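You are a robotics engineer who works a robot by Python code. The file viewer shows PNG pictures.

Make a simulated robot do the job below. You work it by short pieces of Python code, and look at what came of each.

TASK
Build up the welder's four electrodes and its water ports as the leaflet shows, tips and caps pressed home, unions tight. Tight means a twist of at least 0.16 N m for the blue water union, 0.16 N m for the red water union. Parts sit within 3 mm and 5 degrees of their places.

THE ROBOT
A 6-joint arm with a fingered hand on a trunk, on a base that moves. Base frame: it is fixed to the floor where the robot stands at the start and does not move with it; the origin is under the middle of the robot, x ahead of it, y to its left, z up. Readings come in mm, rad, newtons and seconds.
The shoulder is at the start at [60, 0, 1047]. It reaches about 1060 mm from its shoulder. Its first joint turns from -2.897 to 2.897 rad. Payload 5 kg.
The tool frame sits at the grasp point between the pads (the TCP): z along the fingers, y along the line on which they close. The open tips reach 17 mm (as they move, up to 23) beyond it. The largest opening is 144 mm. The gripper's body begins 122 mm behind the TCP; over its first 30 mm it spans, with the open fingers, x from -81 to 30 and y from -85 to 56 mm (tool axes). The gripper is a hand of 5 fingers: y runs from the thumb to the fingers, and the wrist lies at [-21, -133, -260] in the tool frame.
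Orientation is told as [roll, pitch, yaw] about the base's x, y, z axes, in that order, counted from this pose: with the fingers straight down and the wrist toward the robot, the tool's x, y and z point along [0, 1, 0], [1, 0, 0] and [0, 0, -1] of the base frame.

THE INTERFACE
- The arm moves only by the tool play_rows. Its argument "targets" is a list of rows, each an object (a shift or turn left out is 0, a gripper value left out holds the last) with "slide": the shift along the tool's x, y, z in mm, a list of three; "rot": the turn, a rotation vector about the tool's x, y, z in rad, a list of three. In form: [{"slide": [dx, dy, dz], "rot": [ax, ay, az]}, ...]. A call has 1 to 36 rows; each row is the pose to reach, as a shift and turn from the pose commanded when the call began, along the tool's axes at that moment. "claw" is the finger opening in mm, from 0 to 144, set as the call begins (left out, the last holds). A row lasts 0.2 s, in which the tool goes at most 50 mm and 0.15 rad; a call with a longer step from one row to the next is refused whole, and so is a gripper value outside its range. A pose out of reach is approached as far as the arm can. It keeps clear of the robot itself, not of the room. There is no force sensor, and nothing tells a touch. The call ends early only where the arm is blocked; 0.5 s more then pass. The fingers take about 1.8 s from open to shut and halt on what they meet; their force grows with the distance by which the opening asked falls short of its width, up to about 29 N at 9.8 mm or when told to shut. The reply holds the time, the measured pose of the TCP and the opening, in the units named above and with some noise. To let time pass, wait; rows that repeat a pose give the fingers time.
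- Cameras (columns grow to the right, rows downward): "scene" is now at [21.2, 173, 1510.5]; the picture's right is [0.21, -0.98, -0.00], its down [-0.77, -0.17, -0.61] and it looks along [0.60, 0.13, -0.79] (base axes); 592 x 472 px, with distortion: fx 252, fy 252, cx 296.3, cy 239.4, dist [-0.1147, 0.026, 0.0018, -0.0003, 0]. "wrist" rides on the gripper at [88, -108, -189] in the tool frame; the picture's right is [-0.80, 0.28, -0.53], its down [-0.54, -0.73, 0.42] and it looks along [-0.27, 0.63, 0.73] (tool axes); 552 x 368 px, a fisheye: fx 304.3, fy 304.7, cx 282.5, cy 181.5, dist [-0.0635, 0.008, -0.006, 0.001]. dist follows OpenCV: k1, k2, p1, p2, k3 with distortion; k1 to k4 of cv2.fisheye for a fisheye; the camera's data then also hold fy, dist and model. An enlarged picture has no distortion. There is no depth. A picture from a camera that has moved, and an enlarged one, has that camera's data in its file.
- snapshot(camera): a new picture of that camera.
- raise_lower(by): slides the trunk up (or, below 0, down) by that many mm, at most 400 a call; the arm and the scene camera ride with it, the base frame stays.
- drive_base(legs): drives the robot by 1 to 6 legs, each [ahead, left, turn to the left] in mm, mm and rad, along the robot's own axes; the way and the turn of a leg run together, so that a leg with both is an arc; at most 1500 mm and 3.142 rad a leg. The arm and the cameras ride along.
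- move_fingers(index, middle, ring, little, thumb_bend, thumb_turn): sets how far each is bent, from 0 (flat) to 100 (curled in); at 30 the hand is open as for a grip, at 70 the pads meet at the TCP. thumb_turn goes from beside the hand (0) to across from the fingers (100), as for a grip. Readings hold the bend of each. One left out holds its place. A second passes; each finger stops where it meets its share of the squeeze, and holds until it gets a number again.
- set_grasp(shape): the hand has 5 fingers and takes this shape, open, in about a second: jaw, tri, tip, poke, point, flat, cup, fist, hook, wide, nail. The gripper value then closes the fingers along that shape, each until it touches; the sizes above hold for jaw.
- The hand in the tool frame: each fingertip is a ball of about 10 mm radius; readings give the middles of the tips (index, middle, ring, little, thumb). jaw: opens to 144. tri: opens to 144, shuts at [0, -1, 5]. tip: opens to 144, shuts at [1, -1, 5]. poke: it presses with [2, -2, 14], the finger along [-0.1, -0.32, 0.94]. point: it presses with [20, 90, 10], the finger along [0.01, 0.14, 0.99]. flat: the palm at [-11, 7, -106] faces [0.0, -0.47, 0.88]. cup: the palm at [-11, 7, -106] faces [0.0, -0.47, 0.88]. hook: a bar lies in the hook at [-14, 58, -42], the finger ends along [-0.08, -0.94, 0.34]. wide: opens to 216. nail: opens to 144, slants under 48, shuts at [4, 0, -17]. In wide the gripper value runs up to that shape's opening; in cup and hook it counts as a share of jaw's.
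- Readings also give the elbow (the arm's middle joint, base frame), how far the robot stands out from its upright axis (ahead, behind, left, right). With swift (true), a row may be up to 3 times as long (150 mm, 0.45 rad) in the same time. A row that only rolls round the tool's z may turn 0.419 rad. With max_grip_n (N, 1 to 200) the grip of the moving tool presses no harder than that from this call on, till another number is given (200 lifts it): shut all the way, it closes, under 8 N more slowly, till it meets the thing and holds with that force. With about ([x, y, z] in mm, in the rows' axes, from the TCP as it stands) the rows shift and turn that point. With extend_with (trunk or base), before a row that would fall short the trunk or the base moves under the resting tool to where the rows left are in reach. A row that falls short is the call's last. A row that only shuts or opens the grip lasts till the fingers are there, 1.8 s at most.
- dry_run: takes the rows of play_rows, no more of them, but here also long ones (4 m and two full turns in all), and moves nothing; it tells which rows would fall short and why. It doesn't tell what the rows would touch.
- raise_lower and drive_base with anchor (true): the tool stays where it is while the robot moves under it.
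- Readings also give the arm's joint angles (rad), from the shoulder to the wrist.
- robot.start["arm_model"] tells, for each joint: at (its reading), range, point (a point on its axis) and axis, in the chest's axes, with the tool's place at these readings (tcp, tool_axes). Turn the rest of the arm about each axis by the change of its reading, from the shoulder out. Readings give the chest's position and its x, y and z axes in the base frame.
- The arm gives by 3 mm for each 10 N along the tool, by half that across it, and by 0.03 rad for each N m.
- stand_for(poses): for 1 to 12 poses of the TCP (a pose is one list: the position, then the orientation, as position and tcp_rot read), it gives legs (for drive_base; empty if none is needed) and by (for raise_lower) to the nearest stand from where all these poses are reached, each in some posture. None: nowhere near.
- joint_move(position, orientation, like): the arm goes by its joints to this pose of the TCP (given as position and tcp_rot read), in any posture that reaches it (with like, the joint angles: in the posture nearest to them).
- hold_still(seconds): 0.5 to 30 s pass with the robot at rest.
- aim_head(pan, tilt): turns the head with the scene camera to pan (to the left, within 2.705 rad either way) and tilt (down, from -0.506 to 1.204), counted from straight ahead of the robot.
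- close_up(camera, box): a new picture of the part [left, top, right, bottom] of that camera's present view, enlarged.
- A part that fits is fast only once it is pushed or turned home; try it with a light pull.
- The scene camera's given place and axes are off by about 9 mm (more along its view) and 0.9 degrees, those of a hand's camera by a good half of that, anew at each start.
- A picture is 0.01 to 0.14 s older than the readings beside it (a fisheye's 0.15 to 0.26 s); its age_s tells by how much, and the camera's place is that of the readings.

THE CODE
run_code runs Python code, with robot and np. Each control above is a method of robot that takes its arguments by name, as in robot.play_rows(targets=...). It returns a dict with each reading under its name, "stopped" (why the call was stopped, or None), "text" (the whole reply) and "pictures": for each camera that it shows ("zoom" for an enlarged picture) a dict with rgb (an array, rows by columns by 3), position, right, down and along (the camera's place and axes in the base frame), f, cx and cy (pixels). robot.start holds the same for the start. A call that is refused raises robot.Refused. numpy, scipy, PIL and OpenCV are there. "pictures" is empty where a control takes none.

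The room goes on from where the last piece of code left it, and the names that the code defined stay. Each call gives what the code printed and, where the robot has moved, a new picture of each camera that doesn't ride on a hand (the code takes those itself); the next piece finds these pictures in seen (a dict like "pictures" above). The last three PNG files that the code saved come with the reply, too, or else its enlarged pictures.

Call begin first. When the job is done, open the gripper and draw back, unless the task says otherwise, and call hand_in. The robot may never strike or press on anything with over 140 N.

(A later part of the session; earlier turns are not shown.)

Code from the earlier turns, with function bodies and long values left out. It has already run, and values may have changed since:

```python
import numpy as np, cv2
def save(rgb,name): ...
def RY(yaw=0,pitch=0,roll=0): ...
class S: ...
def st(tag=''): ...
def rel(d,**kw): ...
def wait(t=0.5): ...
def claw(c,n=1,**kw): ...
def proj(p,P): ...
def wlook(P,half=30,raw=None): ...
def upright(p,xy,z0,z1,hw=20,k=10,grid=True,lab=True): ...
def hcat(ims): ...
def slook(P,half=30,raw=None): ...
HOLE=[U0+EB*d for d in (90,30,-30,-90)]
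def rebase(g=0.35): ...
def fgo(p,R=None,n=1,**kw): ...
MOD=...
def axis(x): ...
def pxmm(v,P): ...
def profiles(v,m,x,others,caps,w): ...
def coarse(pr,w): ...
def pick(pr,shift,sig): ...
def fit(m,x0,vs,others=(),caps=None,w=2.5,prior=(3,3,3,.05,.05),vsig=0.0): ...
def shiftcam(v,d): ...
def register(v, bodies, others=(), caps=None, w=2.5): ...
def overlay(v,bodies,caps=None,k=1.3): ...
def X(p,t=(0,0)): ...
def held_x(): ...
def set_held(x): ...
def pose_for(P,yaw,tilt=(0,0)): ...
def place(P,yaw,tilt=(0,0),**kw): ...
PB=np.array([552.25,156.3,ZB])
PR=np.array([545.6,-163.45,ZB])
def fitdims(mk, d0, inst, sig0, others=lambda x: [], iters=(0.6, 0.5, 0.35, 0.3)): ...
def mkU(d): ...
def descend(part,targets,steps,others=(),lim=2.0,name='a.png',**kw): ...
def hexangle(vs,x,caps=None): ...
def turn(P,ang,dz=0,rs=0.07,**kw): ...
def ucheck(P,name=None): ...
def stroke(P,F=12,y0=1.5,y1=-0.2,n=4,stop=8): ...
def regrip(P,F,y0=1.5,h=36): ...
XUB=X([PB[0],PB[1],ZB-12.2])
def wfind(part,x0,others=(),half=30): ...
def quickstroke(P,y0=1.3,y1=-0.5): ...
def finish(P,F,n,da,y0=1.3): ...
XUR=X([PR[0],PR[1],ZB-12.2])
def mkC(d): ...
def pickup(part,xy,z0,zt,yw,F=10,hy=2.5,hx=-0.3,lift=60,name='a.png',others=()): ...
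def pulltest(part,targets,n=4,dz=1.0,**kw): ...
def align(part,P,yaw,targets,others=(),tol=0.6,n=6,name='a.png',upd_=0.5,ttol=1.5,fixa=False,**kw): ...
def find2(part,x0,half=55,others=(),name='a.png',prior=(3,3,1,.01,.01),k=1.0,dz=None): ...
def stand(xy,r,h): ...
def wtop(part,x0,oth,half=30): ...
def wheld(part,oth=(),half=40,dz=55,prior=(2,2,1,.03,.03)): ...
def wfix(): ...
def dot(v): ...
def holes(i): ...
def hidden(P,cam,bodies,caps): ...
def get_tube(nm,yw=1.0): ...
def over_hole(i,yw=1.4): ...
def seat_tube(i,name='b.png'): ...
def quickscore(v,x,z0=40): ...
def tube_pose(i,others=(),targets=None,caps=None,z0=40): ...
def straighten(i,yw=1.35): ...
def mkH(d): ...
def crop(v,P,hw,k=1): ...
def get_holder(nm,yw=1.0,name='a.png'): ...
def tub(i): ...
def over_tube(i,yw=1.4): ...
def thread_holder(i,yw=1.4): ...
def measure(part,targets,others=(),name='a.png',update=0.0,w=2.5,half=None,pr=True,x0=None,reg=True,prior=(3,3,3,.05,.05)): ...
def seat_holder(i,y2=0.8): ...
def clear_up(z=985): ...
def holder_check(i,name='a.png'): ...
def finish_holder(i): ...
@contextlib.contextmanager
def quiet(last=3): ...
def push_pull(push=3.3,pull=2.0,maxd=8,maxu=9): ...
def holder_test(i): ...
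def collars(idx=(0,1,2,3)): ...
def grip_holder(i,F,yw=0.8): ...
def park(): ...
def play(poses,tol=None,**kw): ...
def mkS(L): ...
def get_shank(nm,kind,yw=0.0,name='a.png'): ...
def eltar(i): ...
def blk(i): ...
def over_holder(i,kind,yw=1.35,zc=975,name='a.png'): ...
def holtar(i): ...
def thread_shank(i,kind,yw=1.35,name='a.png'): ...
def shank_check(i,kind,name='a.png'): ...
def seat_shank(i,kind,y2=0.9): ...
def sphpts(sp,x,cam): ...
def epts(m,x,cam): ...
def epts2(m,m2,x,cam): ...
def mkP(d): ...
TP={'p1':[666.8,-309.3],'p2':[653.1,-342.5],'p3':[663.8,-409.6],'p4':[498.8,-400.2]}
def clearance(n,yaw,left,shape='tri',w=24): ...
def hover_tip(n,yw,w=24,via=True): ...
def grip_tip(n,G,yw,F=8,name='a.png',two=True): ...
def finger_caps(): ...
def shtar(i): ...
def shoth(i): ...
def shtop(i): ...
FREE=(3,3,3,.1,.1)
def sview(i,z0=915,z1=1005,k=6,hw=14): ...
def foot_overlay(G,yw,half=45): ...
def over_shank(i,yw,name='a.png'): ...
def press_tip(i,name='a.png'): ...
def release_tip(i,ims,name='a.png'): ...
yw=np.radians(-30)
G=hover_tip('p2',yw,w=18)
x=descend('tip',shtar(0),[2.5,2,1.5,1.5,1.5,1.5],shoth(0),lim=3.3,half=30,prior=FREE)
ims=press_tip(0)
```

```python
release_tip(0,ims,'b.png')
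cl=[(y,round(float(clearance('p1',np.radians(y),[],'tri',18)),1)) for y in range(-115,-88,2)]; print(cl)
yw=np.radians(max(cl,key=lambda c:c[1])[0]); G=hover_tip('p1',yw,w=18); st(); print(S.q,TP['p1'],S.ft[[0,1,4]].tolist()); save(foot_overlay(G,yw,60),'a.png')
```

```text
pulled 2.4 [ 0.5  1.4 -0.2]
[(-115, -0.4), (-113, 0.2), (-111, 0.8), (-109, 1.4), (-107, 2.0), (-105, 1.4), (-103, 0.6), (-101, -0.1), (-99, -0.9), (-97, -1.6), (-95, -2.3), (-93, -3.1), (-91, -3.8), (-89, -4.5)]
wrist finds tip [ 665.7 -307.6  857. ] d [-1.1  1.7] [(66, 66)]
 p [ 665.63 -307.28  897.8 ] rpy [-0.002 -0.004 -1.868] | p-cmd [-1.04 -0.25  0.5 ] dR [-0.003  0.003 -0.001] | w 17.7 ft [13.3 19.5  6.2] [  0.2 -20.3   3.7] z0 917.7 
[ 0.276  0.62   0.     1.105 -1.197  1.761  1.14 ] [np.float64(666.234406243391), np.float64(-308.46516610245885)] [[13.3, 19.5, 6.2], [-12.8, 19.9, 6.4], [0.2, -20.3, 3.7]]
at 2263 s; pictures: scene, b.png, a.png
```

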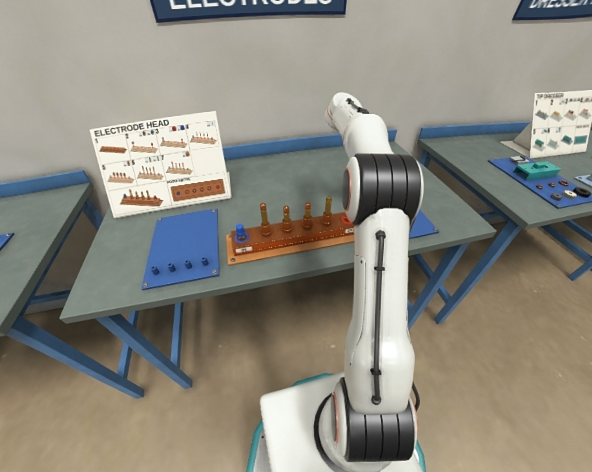

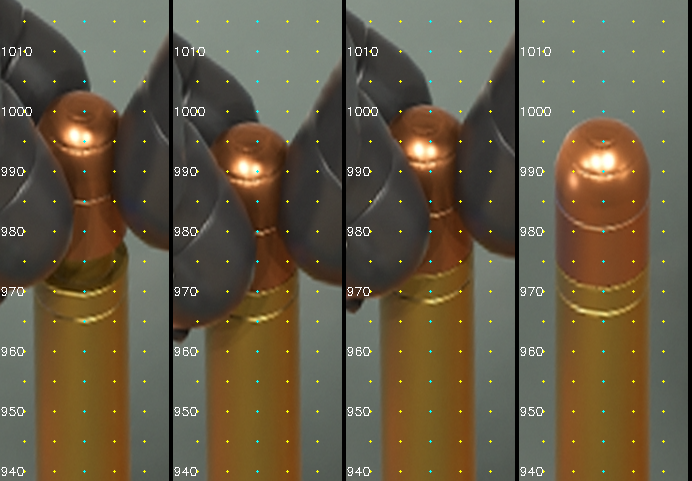

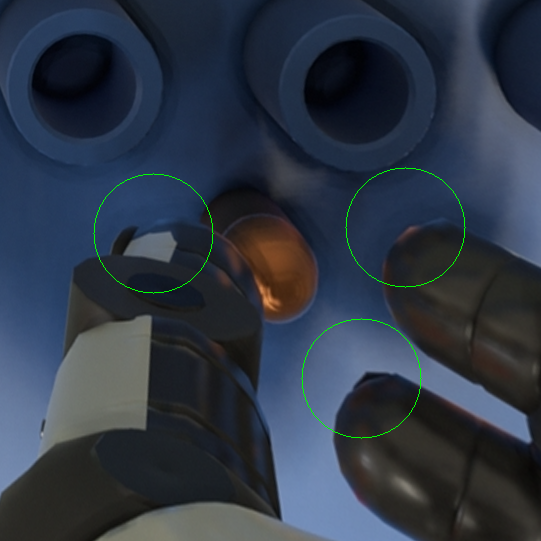

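```python
print(G, yw, S.p, S.cp)
st()
```

```text
[ 666.673 -307.031  875.3  ] -1.8675022996339325 [ 665.628 -307.285  897.8  ] [ 666.673 -307.031  897.3  ]
 p [ 665.63 -307.28  897.8 ] rpy [-0.002 -0.004 -1.868] | p-cmd [-1.04 -0.25  0.5 ] dR [-0.003  0.003 -0.001] | w 17.7 ft [13.3 19.5  6.2] [  0.2 -20.3   3.7] z0 917.7
at 2263 s; pictures: none, as the robot has not moved
```

```python
G=G+np.array([-0.5,0,0])
x=grip_tip('p1',G,yw,name='b.png',two=False)
print(x)
```

```text
10 up p [ 665.66 -307.19  886.4 ] rpy [-0.001  0.004 -1.868] | p-cmd [-0.26 -0.08  0.55] dR [ 0.002 -0.    -0.   ] | w 17.7 ft [13.3 19.5  6.2] [  0.2 -20.3   3.7] z0 917.7 
4 up p [ 666.69 -306.57  878.1 ] rpy [-0.001  0.004 -1.868] | p-cmd [ 0.52  0.46 -1.2 ] dR [ 0.004 -0.    -0.001] | w 17.7 ft [13.3 19.5  6.2] [  0.2 -20.3   3.7] z0 917.7 
at grip p [ 668.05 -305.21  874.6 ] rpy [-0.001  0.004 -1.868] | p-cmd [ 1.88  1.82 -0.7 ] dR [ 0.004 -0.    -0.001] | w 18.3 ft [13.3 19.5  6.2] [  0.2 -20.3   3.7] z0 917.7 
wrist finds tip [ 665.5 -308.1  857. ] d [-0.7  0.4] [(94, 94)]
tip in tool [-1.6  3.6 17.6]
closed w 6.7 [[13.2, 12.2, 6.5], [-13.2, 12.2, 5.2], [0.3, -13.1, 4.7]]
in tool: bottom [-0.6  3.6 18.8] top [-0.6  3.5 -2.2] w 6.7 [[13.2, 12.2, 6.5], [0.3, -13.1, 4.7]] [(32, 32)]
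[ 664.423 -308.371  859.841    0.001   -0.003]
at 2271 s; pictures: scene, b.png
```

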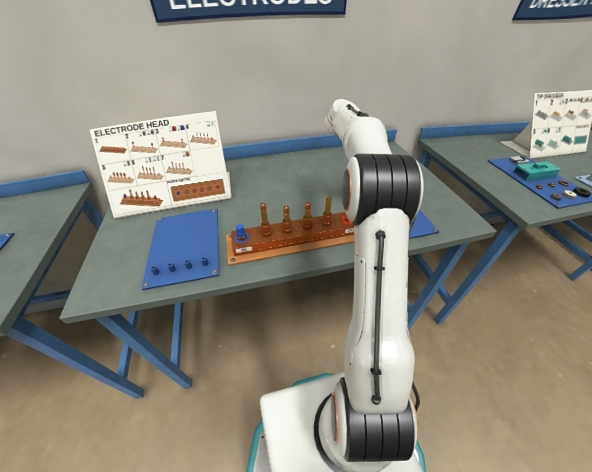

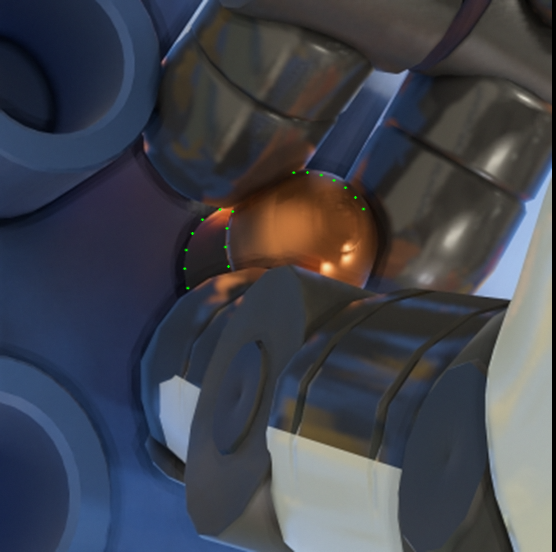

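```python
set_held(x); S.ha=np.array([0,0,-1.]); x=over_shank(3,1.3); print(x); st()
```

```text
part [548.23 -93.62 997.22] tilt [ 0.1 -0.6] | vs held [ 0.5 -1.1  1.8] | off [ 1.88 -0.39 97.56] [(42, 45), (30, 30)] [147, 138]
part [547.67 -94.69 997.61] tilt [0.9 3.8] | vs held [-0.5 -1.3  0.7] | off [ 1.33 -1.46 97.95] [(41, 41), (39, 39)] [143, 133]
[-1.177  1.492 16.691] [ 0.001  0.053 -0.999]
part [546.32 -92.8  985.61] tilt [-1.3  0.3] | vs held [-0.6  0.4 -1.2] | off [-0.02  0.42 85.95] [(42, 43), (39, 40)] [134, 104]
part [546.09 -92.64 985.43] tilt [0.8 0.6] | vs held [-0.4  0.3 -0.8] | off [-0.26  0.58 85.78] [(44, 45), (38, 38)] [132, 103]
part [546.7  -93.62 985.69] tilt [-0.3  0.2] | vs held [-1.   0.8 -1. ] | off [ 0.36 -0.4  86.04] [(45, 47), (36, 38)] [138, 110]
 p [ 546.34  -96.78 1004.3 ] rpy [-0.003 -0.056  1.299] | p-cmd [ 0.9  -1.04  0.26] dR [ 0.002 -0.005 -0.001] | w 4.4 ft [11.9 11.   6.2] [  0.  -14.8   4.3] z0 917.7 
[546.705 -93.624 985.693  -0.006   0.003]
 p [ 546.34  -96.78 1004.3 ] rpy [-0.003 -0.056  1.299] | p-cmd [ 0.9  -1.04  0.26] dR [ 0.002 -0.005 -0.001] | w 4.4 ft [11.9 11.   6.2] [  0.  -14.8   4.3] z0 917.7
at 2289 s; pictures: scene, a.png
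```

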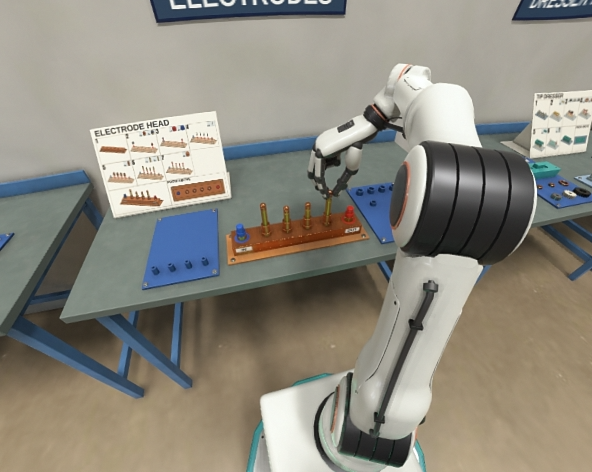

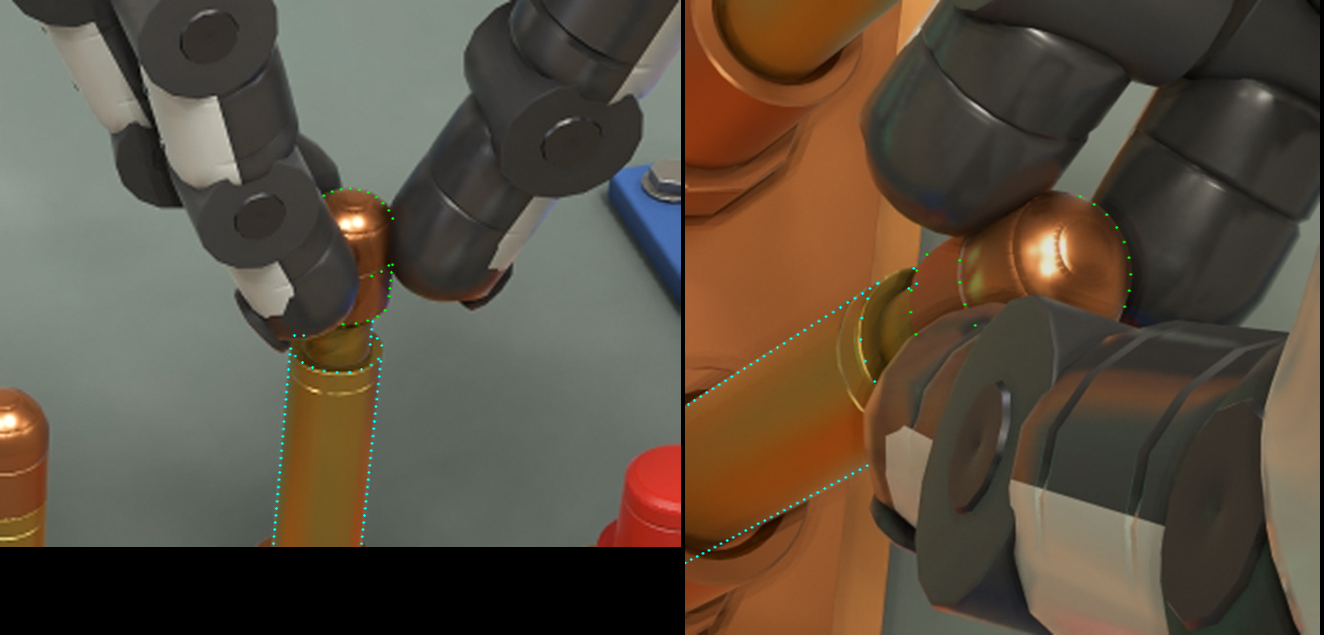

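```python
x=descend('tip',shtar(3),[2.5,2,1.5,1.5,1.5,1.5],shoth(3),lim=3.3,half=30,prior=FREE); print(x); st()
```

```text
off [ 0.4 -0.  84.1] tilt [-0.   1.3] lag 0.6 arm [ 0.  -0.5  1.4] in hand [-0.3  2.1 19.3] 48 35
off [ 0.  0. 83.] tilt [0.3 0.7] lag 1.4 arm [-0. -0.  2.] in hand [-0.2  1.7 19. ] 44 39
off [ 0.  -0.2 82.4] tilt [9.3 7.9] lag 2.3 arm [-0.1  1.2  1.1] in hand [-0.6  0.4 17.1] 21 30
off [-0.2 -0.1 80.9] tilt [6.1 4.3] lag 2.3 arm [-0.4  0.9  2.5] in hand [-0.6  0.7 18.6] 37 34
off [-0.   0.  81.4] tilt [1.3 0.2] lag 4.3 arm [-0.6  0.5  3. ] in hand [-0.9  1.4 17.1] 34 30
[546.303 -93.197 981.036   0.022   0.004]
 p [544.82 -95.26 998.  ] rpy [-0.001 -0.055  1.3  ] | p-cmd [-0.62  0.48  2.96] dR [ 0.002 -0.003 -0.   ] | w 6.6 ft [11.6 10.7  5.7] [  0.3 -13.2   4.5] z0 918.0
at 2296 s; pictures: scene, a.png
```

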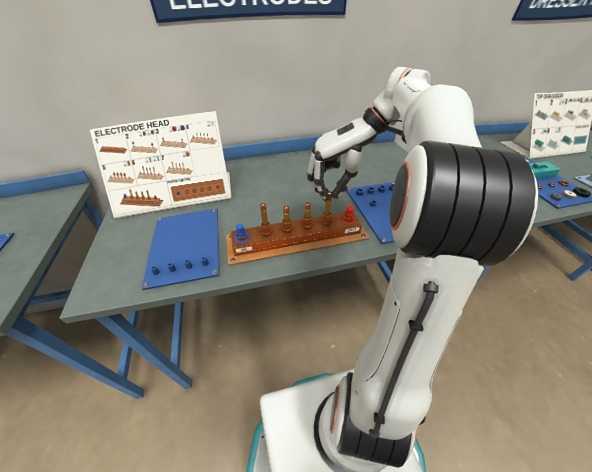

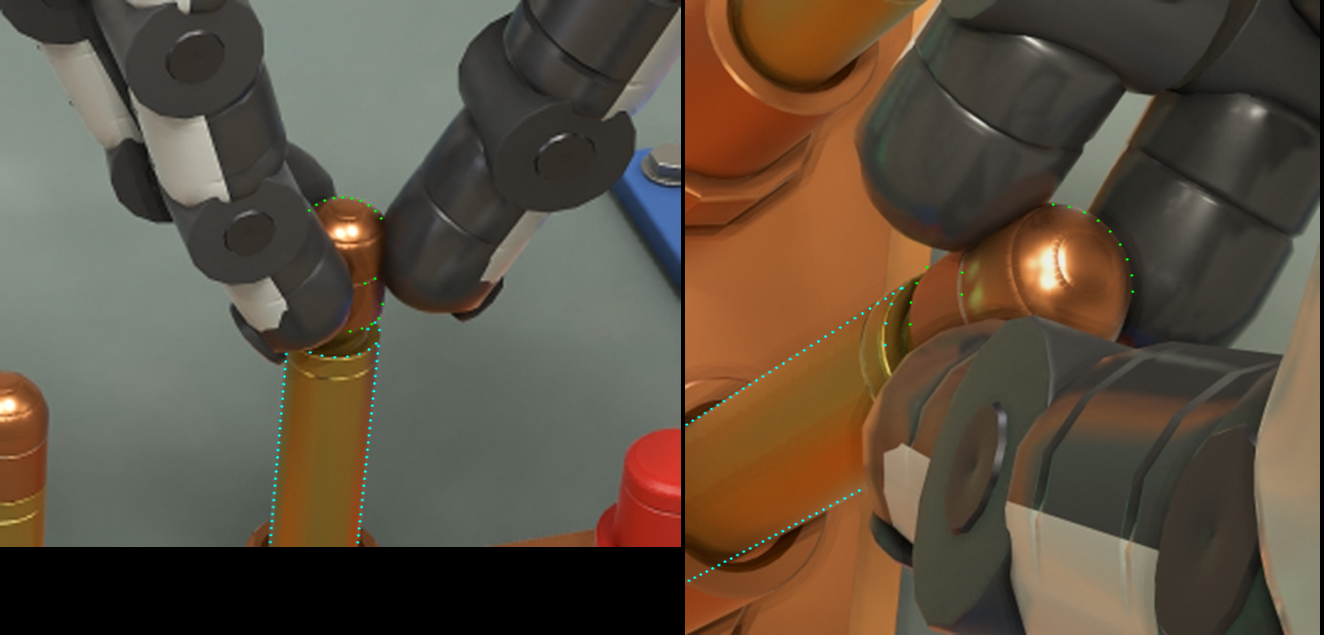

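```python
ims=press_tip(3); st()
```

```text
sink/lag ['-1.2/3.9', '-1.1/5.3', '-1.2/6.5', '-2.3/6.7', '-5.5/4.8', '-4.8/6.8', '-4.8/8.1', '-5.1/9.1']
 p [544.68 -95.74 992.5 ] rpy [ 0.003 -0.049  1.298] | p-cmd [-0.77  0.01  9.06] dR [-0.003  0.003 -0.002] | w 5.3 ft [12.3 10.   4.9] [ -0.1 -13.8   3.8] z0 918.0
at 2306 s; pictures: scene, a.png
```

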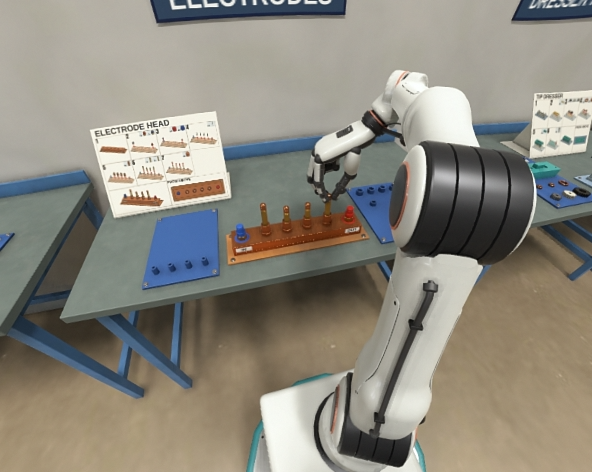

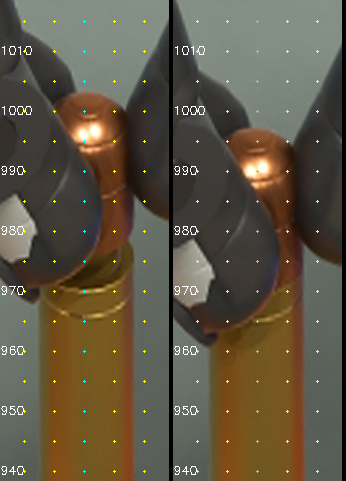

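```python
release_tip(3,ims,'b.png'); st()
```

```text
pulled 3.5 [-0.4 -1.1 -0.4]
 p [ 581.28 -109.02 1040.2 ] rpy [0.007 0.007 1.3  ] | p-cmd [-0.83 -0.46  0.2 ] dR [-0.005  0.009 -0.   ] | w 23.9 ft [11.5 20.7  4.5] [  0.1 -23.1   3.8] z0 917.9
at 2318 s; pictures: scene, b.png
```

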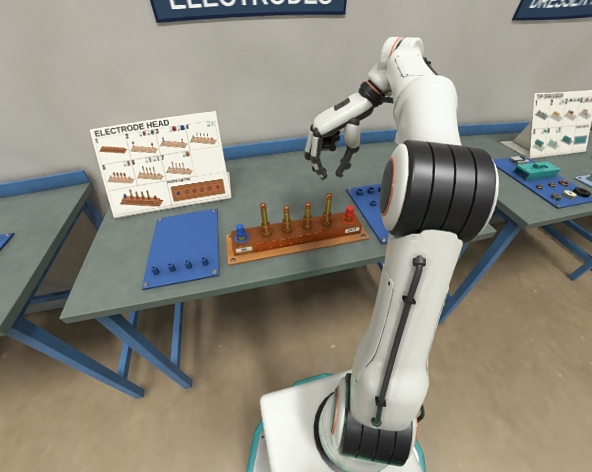

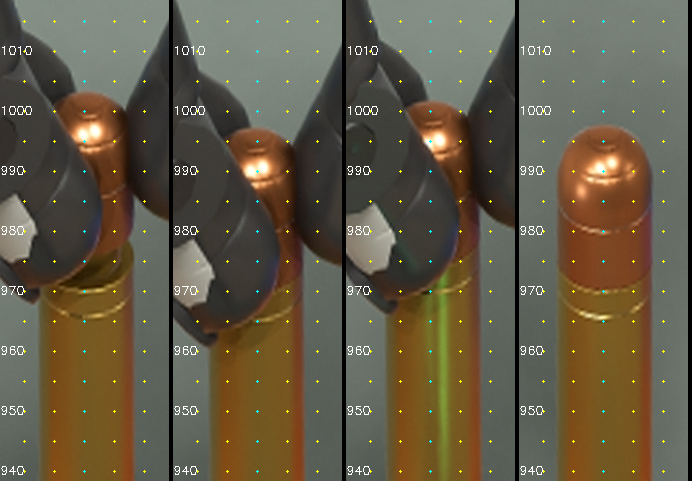

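```python
print(XUB,XUR,MOD['cap'] if not hasattr(MOD['cap'],'shape') else MOD['cap'].shape)
v=slook(np.array([549,0,930.]),200)
save(v['rgb'],'a.png')
```

```text
[552.25 156.3  878.3    0.     0.  ] [ 545.6  -163.45  878.3     0.      0.  ] {'cyl': [(np.float64(9.94398597637074), 0, 17.6, 1)], 'circ': [(np.float64(9.906364476356263), 0.2, 'front'), (np.float64(9.92584526251025), np.float64(17.23998110559861), 'back'), (np.float64(9.94398597637074), np.float64(11.88789489704162), 'front')], 'H': 19}
at 2318 s; pictures: a.png
```

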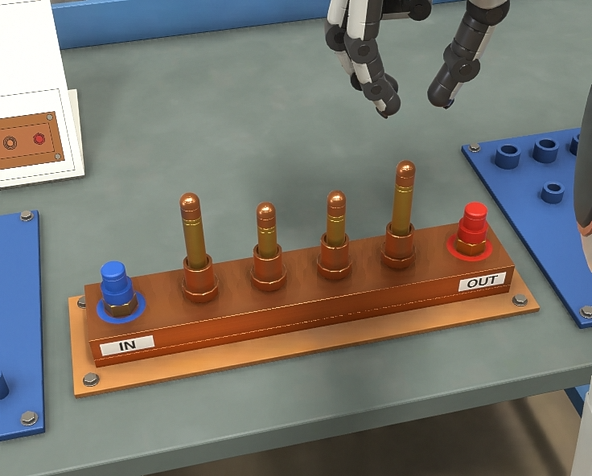

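```python
print(S.ft)
v=slook(S.p+np.array([0,0,50.]),110)
for q in [(0,0,0),(0,0,-50),(0,0,-100),(0,-50,-50),(0,50,-50)]:
    m=proj(v,(S.p+S.R@np.array(q,float))[None])[0]; print(q,m.round())
im=v['rgb'].copy()
for q in list(S.ft)+[(0,0,0),(0,-50,-63),(0,50,-63),(0,-70,-63),(0,70,-63)]:
    m=proj(v,(S.p+S.R@np.array(q,float))[None])[0]; cv2.circle(im,tuple(int(a) for a in m),3,(0,255,0),-1)
save(im,'a.png')
```

```text
[[ 11.5  20.7   4.5]
 [-11.9  21.2   5. ]
 [-35.2  -9.1 -78.3]
 [-51.2 -12.5 -88. ]
 [  0.1 -23.1   3.8]]
(0, 0, 0) [281. 342.]
(0, 0, -50) [289. 245.]
(0, 0, -100) [298. 137.]
(0, -50, -50) [397. 244.]
(0, 50, -50) [182. 246.]
at 2318 s; pictures: a.png
```

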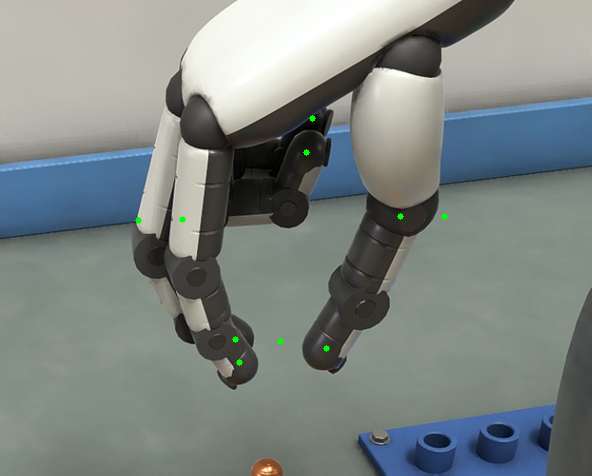

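```python
def cview(P,k=8): return upright(slook(np.array([P[0],P[1],918.]),36),P,885,950,22,k)
PRv=np.array(PR[:2]); PBv=np.array(PB[:2])
c0R=cview(PRv); c0B=cview(PBv)
claw(30)
yw=0.4; GR=np.array([*PRv,934.])-RY(yw)@[-0.3,2,0]
fgo([*GR[:2],1040],yw,step=12,rs=0.08); rebase()
fgo([*GR[:2],985],yw,step=8); rebase(); fgo([*GR[:2],962],yw,step=5,n=2); st()
xc=X([*PRv,916.1])
v1=slook(np.array([*PRv,960.])+[0,25,0],80); v2=wlook(np.array([*PRv,930.]),60)
save(hcat([v1['rgb'],overlay(v2,[(MOD['cap'],xc)],k=1)]),'a.png'); save(hcat([c0B,c0R]),'b.png')
```

```text
p [ 544.32 -164.12  960.8 ] rpy [0.001 0.003 0.403] | p-cmd [ 0.68 -0.17 -1.2 ] dR [-0.     0.003  0.003] | w 30.8 ft [11.7 24.7  5.2] [ -0.9 -26.9   3.6] z0 917.9
at 2328 s; pictures: scene, a.png, b.png
```

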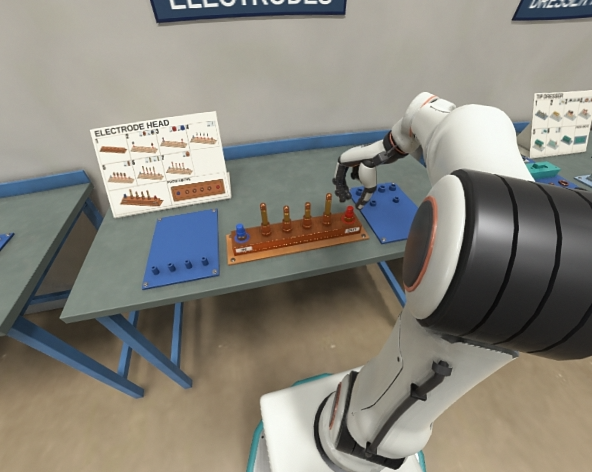

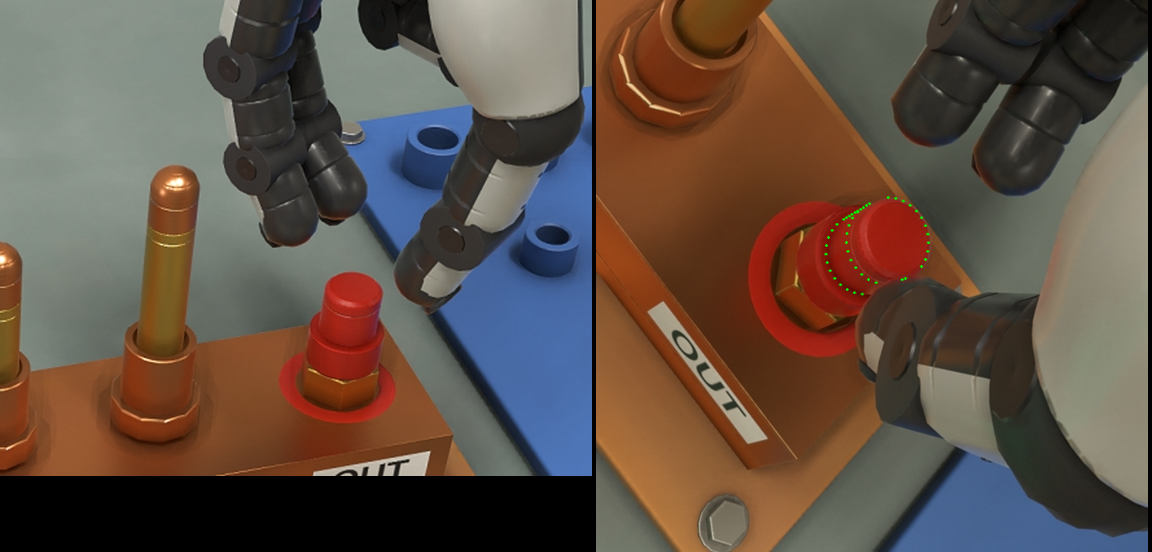

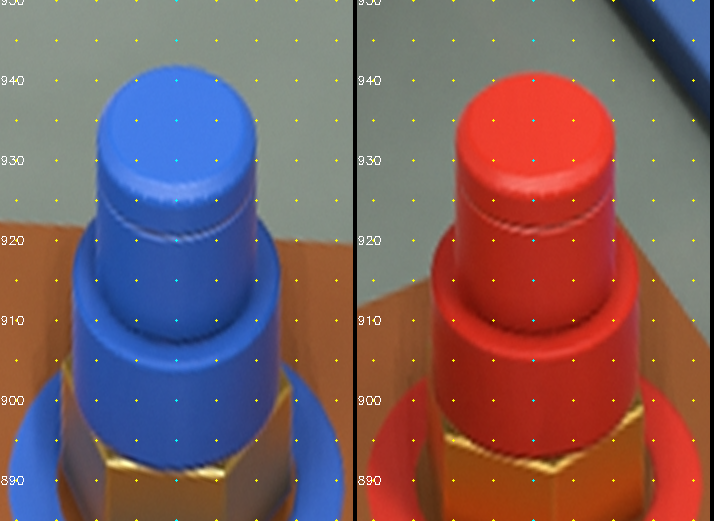

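```python
fgo([*GR[:2],946],yw,step=4); rebase(); st(); fgo(GR,yw,step=3,n=2); st()
assert (S.p-S.cp)[2]<2.2
S.tol=14
claw(0,max_grip_n=8); wait(1.0); st('closed'); claw(0,max_grip_n=18); wait(0.8); st('18N')
def press_cap(P,maxlag=8.0):
    ims=[cview(P,6)]; z0=S.p[2]; log=[]
    for k in range(10):
        rel([0,0,-1.3],step=1.3); wait(); lag=(S.p-S.cp)[2]; log.append('%.1f/%.1f'%(S.p[2]-z0,lag))
        if lag>maxlag or S.p[2]-z0<-4: break
    print('sink/lag',log); ims.append(cview(P,6))
    rel([0,0,(S.p-S.cp)[2]-0.3],step=1.5); wait(); z0=S.p[2]; log=[]
    for k in range(5):
        rel([0,0,0.8],step=0.8); wait(); lag=(S.p-S.cp)[2]; log.append('%.1f/%.1f'%(S.p[2]-z0,lag))
        if lag<-2.0 or S.p[2]-z0>2.5: break
    print('rise/lag',log); ims.append(cview(P,6)); return ims
ims=press_cap(PRv); st(); save(hcat(ims),'a.png')
```

```text
p [ 542.55 -164.1   945.4 ] rpy [0.002 0.003 0.402] | p-cmd [-0.71 -0.09 -0.39] dR [0.    0.002 0.001] | w 30.8 ft [11.7 24.7  5.2] [ -0.9 -26.9   3.6] z0 917.9 
 p [ 543.87 -165.56  934.4 ] rpy [0.002 0.003 0.402] | p-cmd [ 0.23 -1.6   0.4 ] dR [0.001 0.004 0.002] | w 30.8 ft [11.7 24.7  5.2] [ -0.9 -26.9   3.6] z0 917.9 
closed p [ 544.28 -165.26  934.4 ] rpy [0.002 0.001 0.402] | p-cmd [ 0.64 -1.31  0.4 ] dR [0.002 0.002 0.002] | w 11.1 ft [11.6 15.   6.1] [ -0.3 -18.1   4.1] z0 917.9 
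18N p [ 544.09 -165.2   934.1 ] rpy [0.002 0.001 0.402] | p-cmd [ 0.45 -1.25  0.1 ] dR [0.002 0.002 0.002] | w 11.7 ft [13.5 13.8  6. ] [  0.7 -16.7   2.9] z0 917.9 
sink/lag ['-1.1/0.3', '-1.2/1.5', '-1.9/2.1', '-2.3/3.0', '-1.9/4.7', '-2.4/5.5', '-4.0/5.2', '-4.0/6.5', '-3.8/8.0', '-4.1/9.0']
rise/lag ['0.0/1.8', '0.1/1.1', '0.3/0.5', '0.4/-0.2', '0.3/-1.1']
 p [ 542.67 -164.03  932.6 ] rpy [-0.002 -0.002  0.398] | p-cmd [-0.97 -0.08 -1.1 ] dR [-0.001 -0.003 -0.002] | w 11.3 ft [12.2 14.1  4.9] [  1.4 -15.8   2.8] z0 918.0
at 2352 s; pictures: scene, a.png
```

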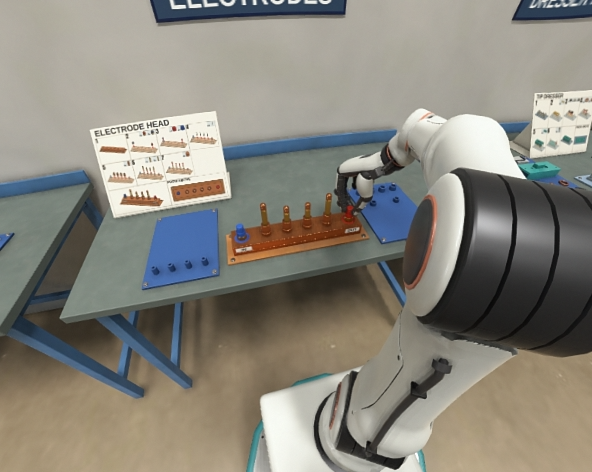

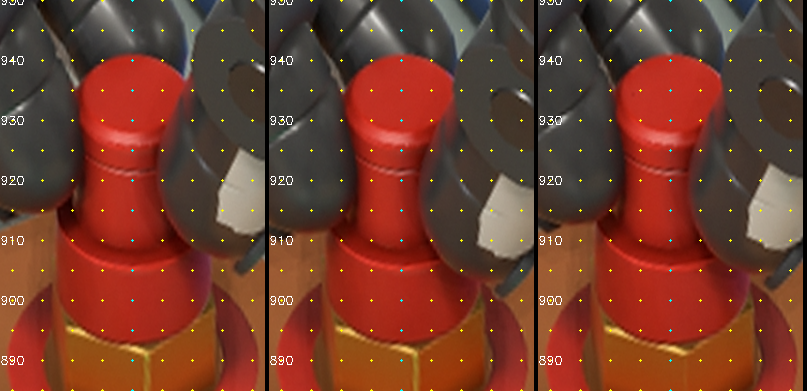

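```python
z0=S.p[2]; log=[]
for k in range(4):
    rel([0,0,0.8],step=0.8); wait(); lag=(S.p-S.cp)[2]; log.append('%.1f/%.1f'%(S.p[2]-z0,lag))
    if lag<-2.2 or S.p[2]-z0>2.5: break
print(log); ims.append(cview(PRv,6))
for k in range(8):
    rel([0,0,-1.3],step=1.3); wait()
    if (S.p-S.cp)[2]>4.5: break
st('pushed'); rel([0,0,(S.p-S.cp)[2]-1.0],step=1.5); claw(30); wait(1.0); st('open')
clear_up(985); S.tol=8; clear_up(1040); ims.append(cview(PRv,6)); save(hcat(ims),'a.png')
```

```text
['0.3/-1.6', '3.7/1.0']
pushed p [ 543.48 -163.45  930.5 ] rpy [-0.005 -0.007  0.396] | p-cmd [-0.16  0.51  5.6 ] dR [-0.002 -0.008 -0.004] | w 12.3 ft [12.2 12.2  4.7] [  0.1 -15.4   3.2] z0 918.1 
open p [ 542.91 -163.27  929.5 ] rpy [-0.002  0.001  0.395] | p-cmd [-0.73  0.69  0.  ] dR [-0.002  0.    -0.005] | w 30.3 ft [12.7 25.6  5.8] [  0.4 -25.6   4. ] z0 918.0
at 2368 s; pictures: scene, a.png
```

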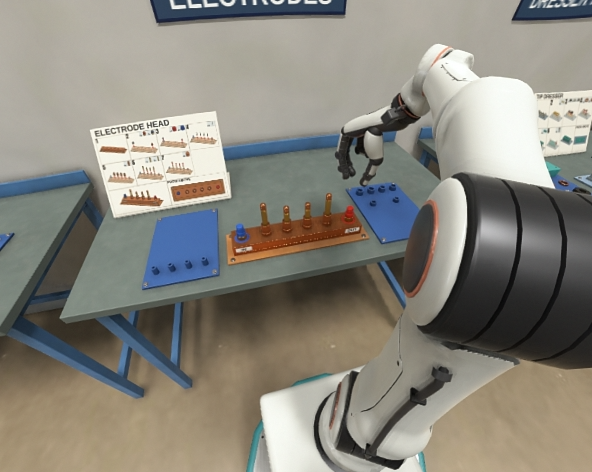

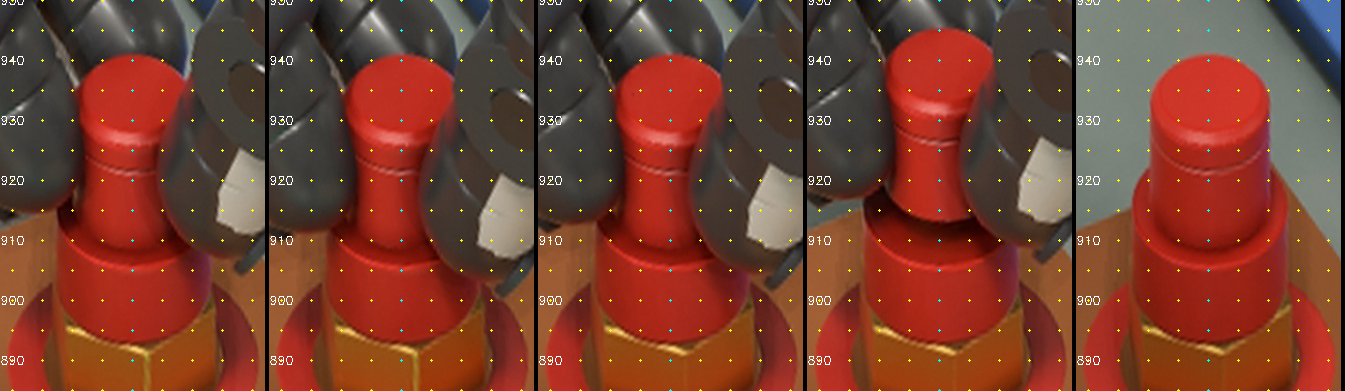

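```python
fgo([*GR[:2],985],yw,step=8); rebase(); fgo([*GR[:2],962],yw,step=5,n=2); fgo([*GR[:2],946],yw,step=4); rebase(); fgo(GR,yw,step=3,n=2); st()
assert (S.p-S.cp)[2]<2.2
b0=(S.p-S.cp)[2]
S.tol=14
claw(0,max_grip_n=8); wait(1.0); claw(0,max_grip_n=18); wait(0.8); st('18N')
def press_cap2(P,maxlag=7.0,pull=-0.9):
    ims=[cview(P,6)]; z0=S.p[2]; log=[]
    for k in range(10):
        rel([0,0,-1.3],step=1.3); wait(); lag=(S.p-S.cp)[2]; log.append('%.1f/%.1f'%(S.p[2]-z0,lag))
        if lag>maxlag or S.p[2]-z0<-5: break
    print('sink/lag',log); ims.append(cview(P,6))
    rel([0,0,(S.p-S.cp)[2]-0.3],step=1.5); wait(); z0=S.p[2]; log=['%.1f'%(S.p-S.cp)[2]]
    for k in range(12):
        lag=(S.p-S.cp)[2]
        if lag<pull or S.p[2]-z0>2.5: break
        d=0.8 if lag>0.5 else 0.4
        rel([0,0,d],step=d); wait(); lag=(S.p-S.cp)[2]; log.append('%.1f/%.1f'%(S.p[2]-z0,lag))
    print('rise/lag',log); ims.append(cview(P,6)); return ims
ims=press_cap2(PRv); st(); save(hcat(ims),'a.png')
```

```text
p [ 542.65 -164.44  934.5 ] rpy [-0.002  0.001  0.405] | p-cmd [-0.99 -0.49  0.5 ] dR [-0.002  0.     0.005] | w 30.3 ft [12.7 25.6  5.8] [  0.4 -25.6   4. ] z0 918.0 
18N p [ 542.06 -163.32  933.4 ] rpy [-0.002  0.003  0.405] | p-cmd [-1.58  0.64 -0.6 ] dR [-0.003  0.002  0.005] | w 10.2 ft [12.1 14.5  4.6] [ -0.5 -16.    4.3] z0 918.0 
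sink/lag ['-0.1/0.6', '-0.4/1.6', '0.2/3.5', '-0.4/4.2', '-1.7/4.2', '-2.0/5.2', '-2.8/5.7', '-3.1/6.7', '-3.3/7.8']
rise/lag ['1.0', '0.1/0.3', '0.3/0.1', '2.1/1.5', '2.1/0.7', '2.2/0.0', '2.1/-0.5', '2.1/-0.9', '2.0/-1.4']
 p [ 542.84 -163.14  932.8 ] rpy [-0.003  0.003  0.405] | p-cmd [-0.8   0.81 -1.4 ] dR [-0.004  0.002  0.005] | w 9.1 ft [12.  13.2  4.9] [ -1.3 -14.5   3.9] z0 917.4
at 2398 s; pictures: scene, a.png
```

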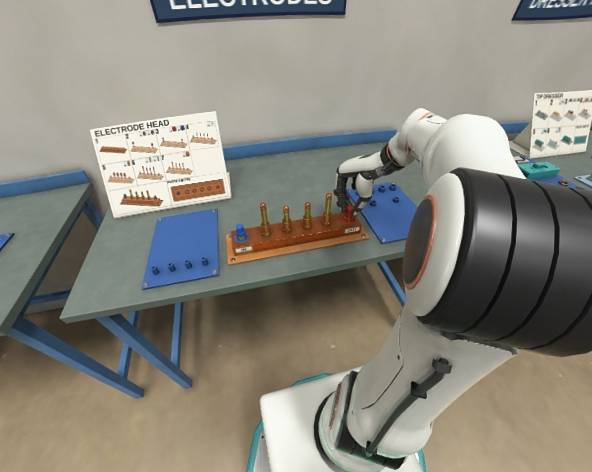

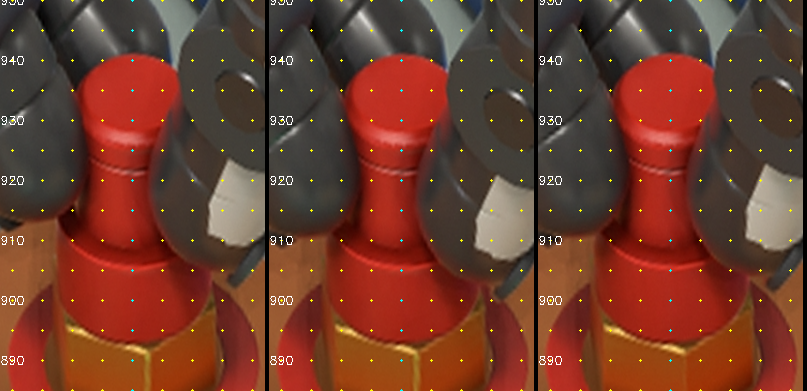

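```python
def end_cap(P,ims):
    for k in range(9):
        rel([0,0,-1.3],step=1.3); wait()
        if (S.p-S.cp)[2]>5.0: break
    st('pushed'); rel([0,0,(S.p-S.cp)[2]-2.0],step=1.5); wait(); claw(30); wait(1.0); st('open')
    clear_up(985); S.tol=8; clear_up(1040); ims.append(cview(P,6))
end_cap(PRv,ims); save(hcat(ims),'a.png')
yw=0.85; GB=np.array([*PBv,934.])-RY(yw)@[-0.3,2,0]
fgo([570,-100,1050],yw,step=15,rs=0.08); fgo([570,100,1050],yw,step=20); fgo([*GB[:2],1040],yw,step=12); rebase()
fgo([*GB[:2],1000],yw,step=8); rebase(); fgo([*GB[:2],970],yw,step=5,n=2); st()
xc=X([*PBv,916.1])
v1=slook(np.array([*PBv,975.])+[0,-25,0],90); v2=wlook(np.array([*PBv,950.])+[0,-25,0],80)
save(hcat([v1['rgb'],overlay(v2,[(MOD['cap'],xc)],k=1)]),'b.png')
print('electrode 0 top in tool at grip',RY(yw).T@(np.array([*HOLE[0][:2],997])-GB))
```

```text
pushed p [ 541.76 -162.91  932.3 ] rpy [-0.007 -0.002  0.404] | p-cmd [-1.88  1.04  5.9 ] dR [-0.006 -0.005  0.004] | w 8.2 ft [12.  13.2  4.9] [ -1.3 -14.5   3.9] z0 917.5 
open p [ 542.68 -162.99  930.6 ] rpy [-0.001  0.     0.406] | p-cmd [-0.96  0.97  0.3 ] dR [-0.001 -0.     0.006] | w 31.4 ft [12.  24.7  4.7] [ -0.3 -26.4   3.4] z0 917.4 
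 p [549.8  155.72 970.3 ] rpy [-0.004  0.     0.846] | p-cmd [-0.91  0.73  0.3 ] dR [-0.003 -0.003 -0.004] | w 31.4 ft [12.  24.7  4.7] [ -0.3 -26.4   3.4] z0 917.3 
electrode 0 top in tool at grip [-45.375 -51.441 -63.   ]
at 2423 s; pictures: scene, a.png, b.png
```

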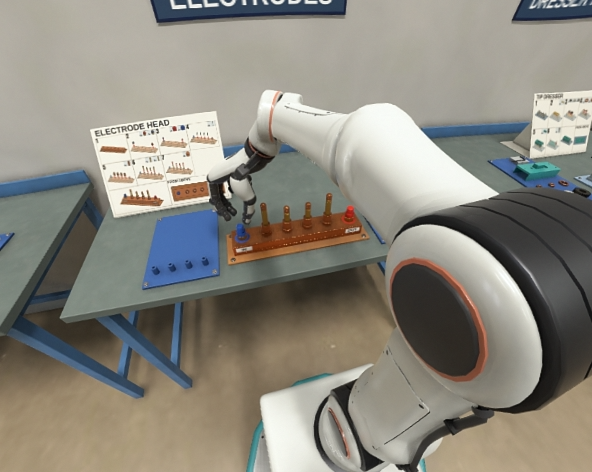

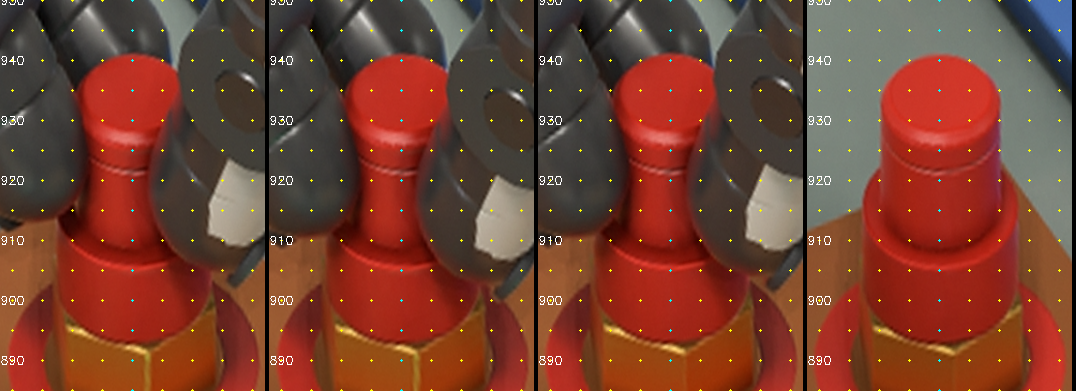

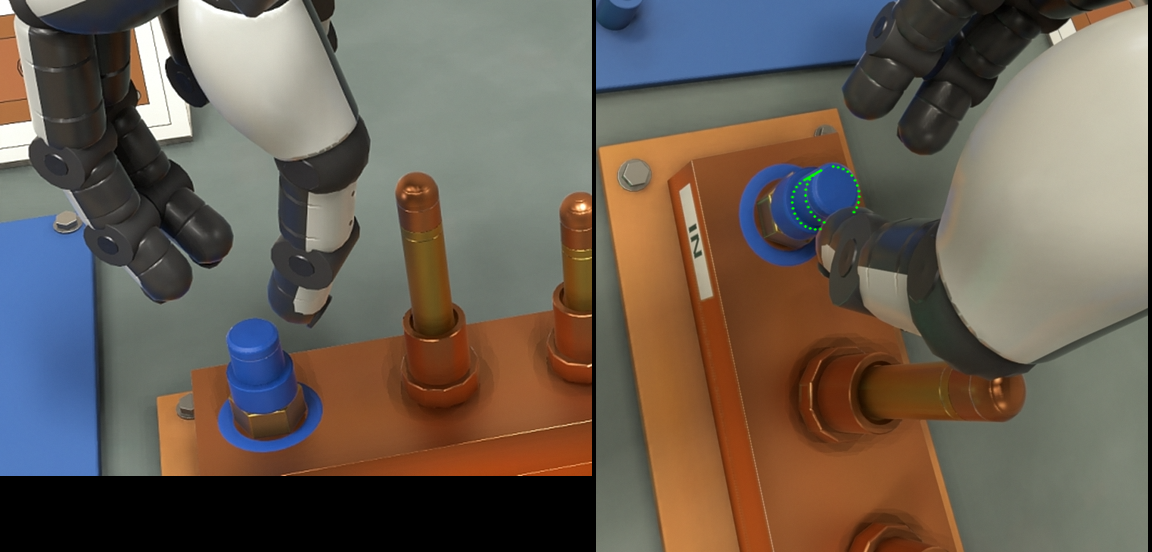

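```python
e0=sview(0,940,1005,5)
fgo([*GB[:2],950],yw,step=4); rebase(); st()
assert (S.p-S.cp)[2]<2.2
v1=slook(np.array([*HOLE[0][:2],985.])+[0,25,0],70); e1=sview(0,940,1005,5)
fgo([*GB[:2],941],yw,step=3); st(); 
v2=slook(np.array([*HOLE[0][:2],985.])+[0,25,0],70); e2=sview(0,940,1005,5)
save(hcat([v1['rgb'],v2['rgb']]),'a.png'); save(hcat([e0,e1,e2]),'b.png')
```

```text
p [549.3  155.14 949.8 ] rpy [-0.001 -0.003  0.845] | p-cmd [-0.91  0.1  -0.13] dR [ 0.001 -0.002 -0.003] | w 31.4 ft [12.  24.7  4.7] [ -0.3 -26.4   3.4] z0 917.3 
 p [550.35 153.45 941.3 ] rpy [-0.001 -0.003  0.845] | p-cmd [-0.36 -1.54  0.3 ] dR [ 0.002 -0.003 -0.005] | w 31.4 ft [12.  24.7  4.7] [ -0.3 -26.4   3.4] z0 917.3
at 2427 s; pictures: scene, a.png, b.png
```

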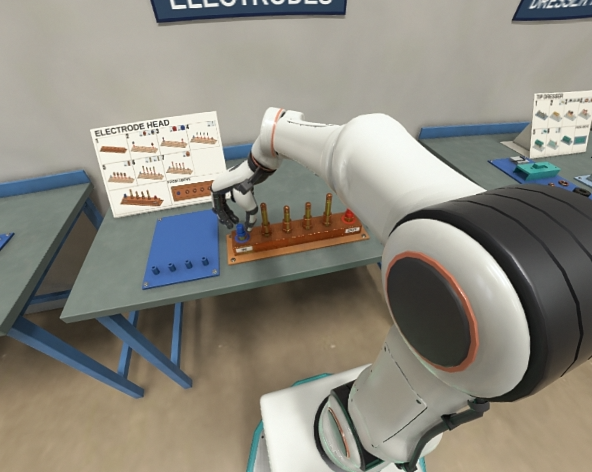

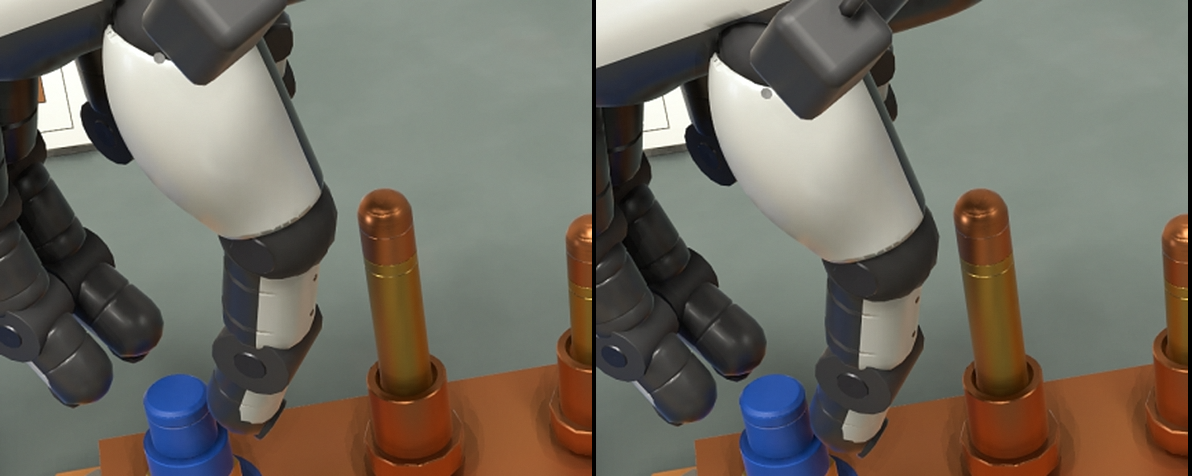

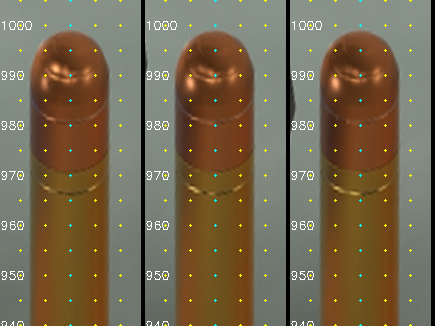

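```python
fgo(GB,yw,step=3,n=2); st()
assert (S.p-S.cp)[2]<2.2
S.tol=14
claw(0,max_grip_n=8); wait(1.0); claw(0,max_grip_n=18); wait(0.8); st('18N')
ims=press_cap2(PBv,pull=-0.6); st(); end_cap(PBv,ims); save(hcat([cv2.resize(c0B,None,fx=.75,fy=.75)]+ims),'a.png'); save(hcat([e0,sview(0,940,1005,5)]),'b.png')
```

```text
p [549.47 154.67 934.1 ] rpy [-0.    -0.003  0.855] | p-cmd [-1.23 -0.32  0.1 ] dR [ 0.002 -0.002  0.005] | w 31.4 ft [12.  24.7  4.7] [ -0.3 -26.4   3.4] z0 917.3 
18N p [549.5  154.77 933.8 ] rpy [ 0.    -0.002  0.857] | p-cmd [-1.2  -0.23 -0.2 ] dR [ 0.002 -0.001  0.007] | w 8.4 ft [13.5 14.4  4.7] [  1.3 -16.2   3.7] z0 916.9 
sink/lag ['-0.2/0.9', '-0.5/1.9', '-0.7/3.0', '-0.9/4.1', '-1.0/5.3', '-3.6/4.0', '-3.8/5.1', '-3.1/7.1']
rise/lag ['1.2', '0.0/0.4', '0.2/0.2', '0.3/-0.1', '0.3/-0.5', '0.3/-0.9']
 p [550.01 154.71 931.9 ] rpy [ 0.002 -0.002  0.857] | p-cmd [-0.7  -0.28 -0.9 ] dR [0.003 0.    0.007] | w 8.9 ft [13.6 13.2  4.4] [  0.5 -16.7   4.5] z0 917.5 
pushed p [550.04 154.81 931.4 ] rpy [-0.001 -0.008  0.855] | p-cmd [-0.67 -0.19  5.1 ] dR [ 0.005 -0.006  0.005] | w 8.3 ft [12.5 12.4  4.9] [  0.5 -16.7   4.5] z0 917.6 
open p [551.34 154.61 930.1 ] rpy [ 0.005 -0.002  0.854] | p-cmd [ 0.63 -0.38  0.7 ] dR [0.005 0.002 0.004] | w 32.1 ft [13.1 24.8  6. ] [  0.2 -26.3   3.5] z0 917.5
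at 2458 s; pictures: scene, a.png, b.png
```

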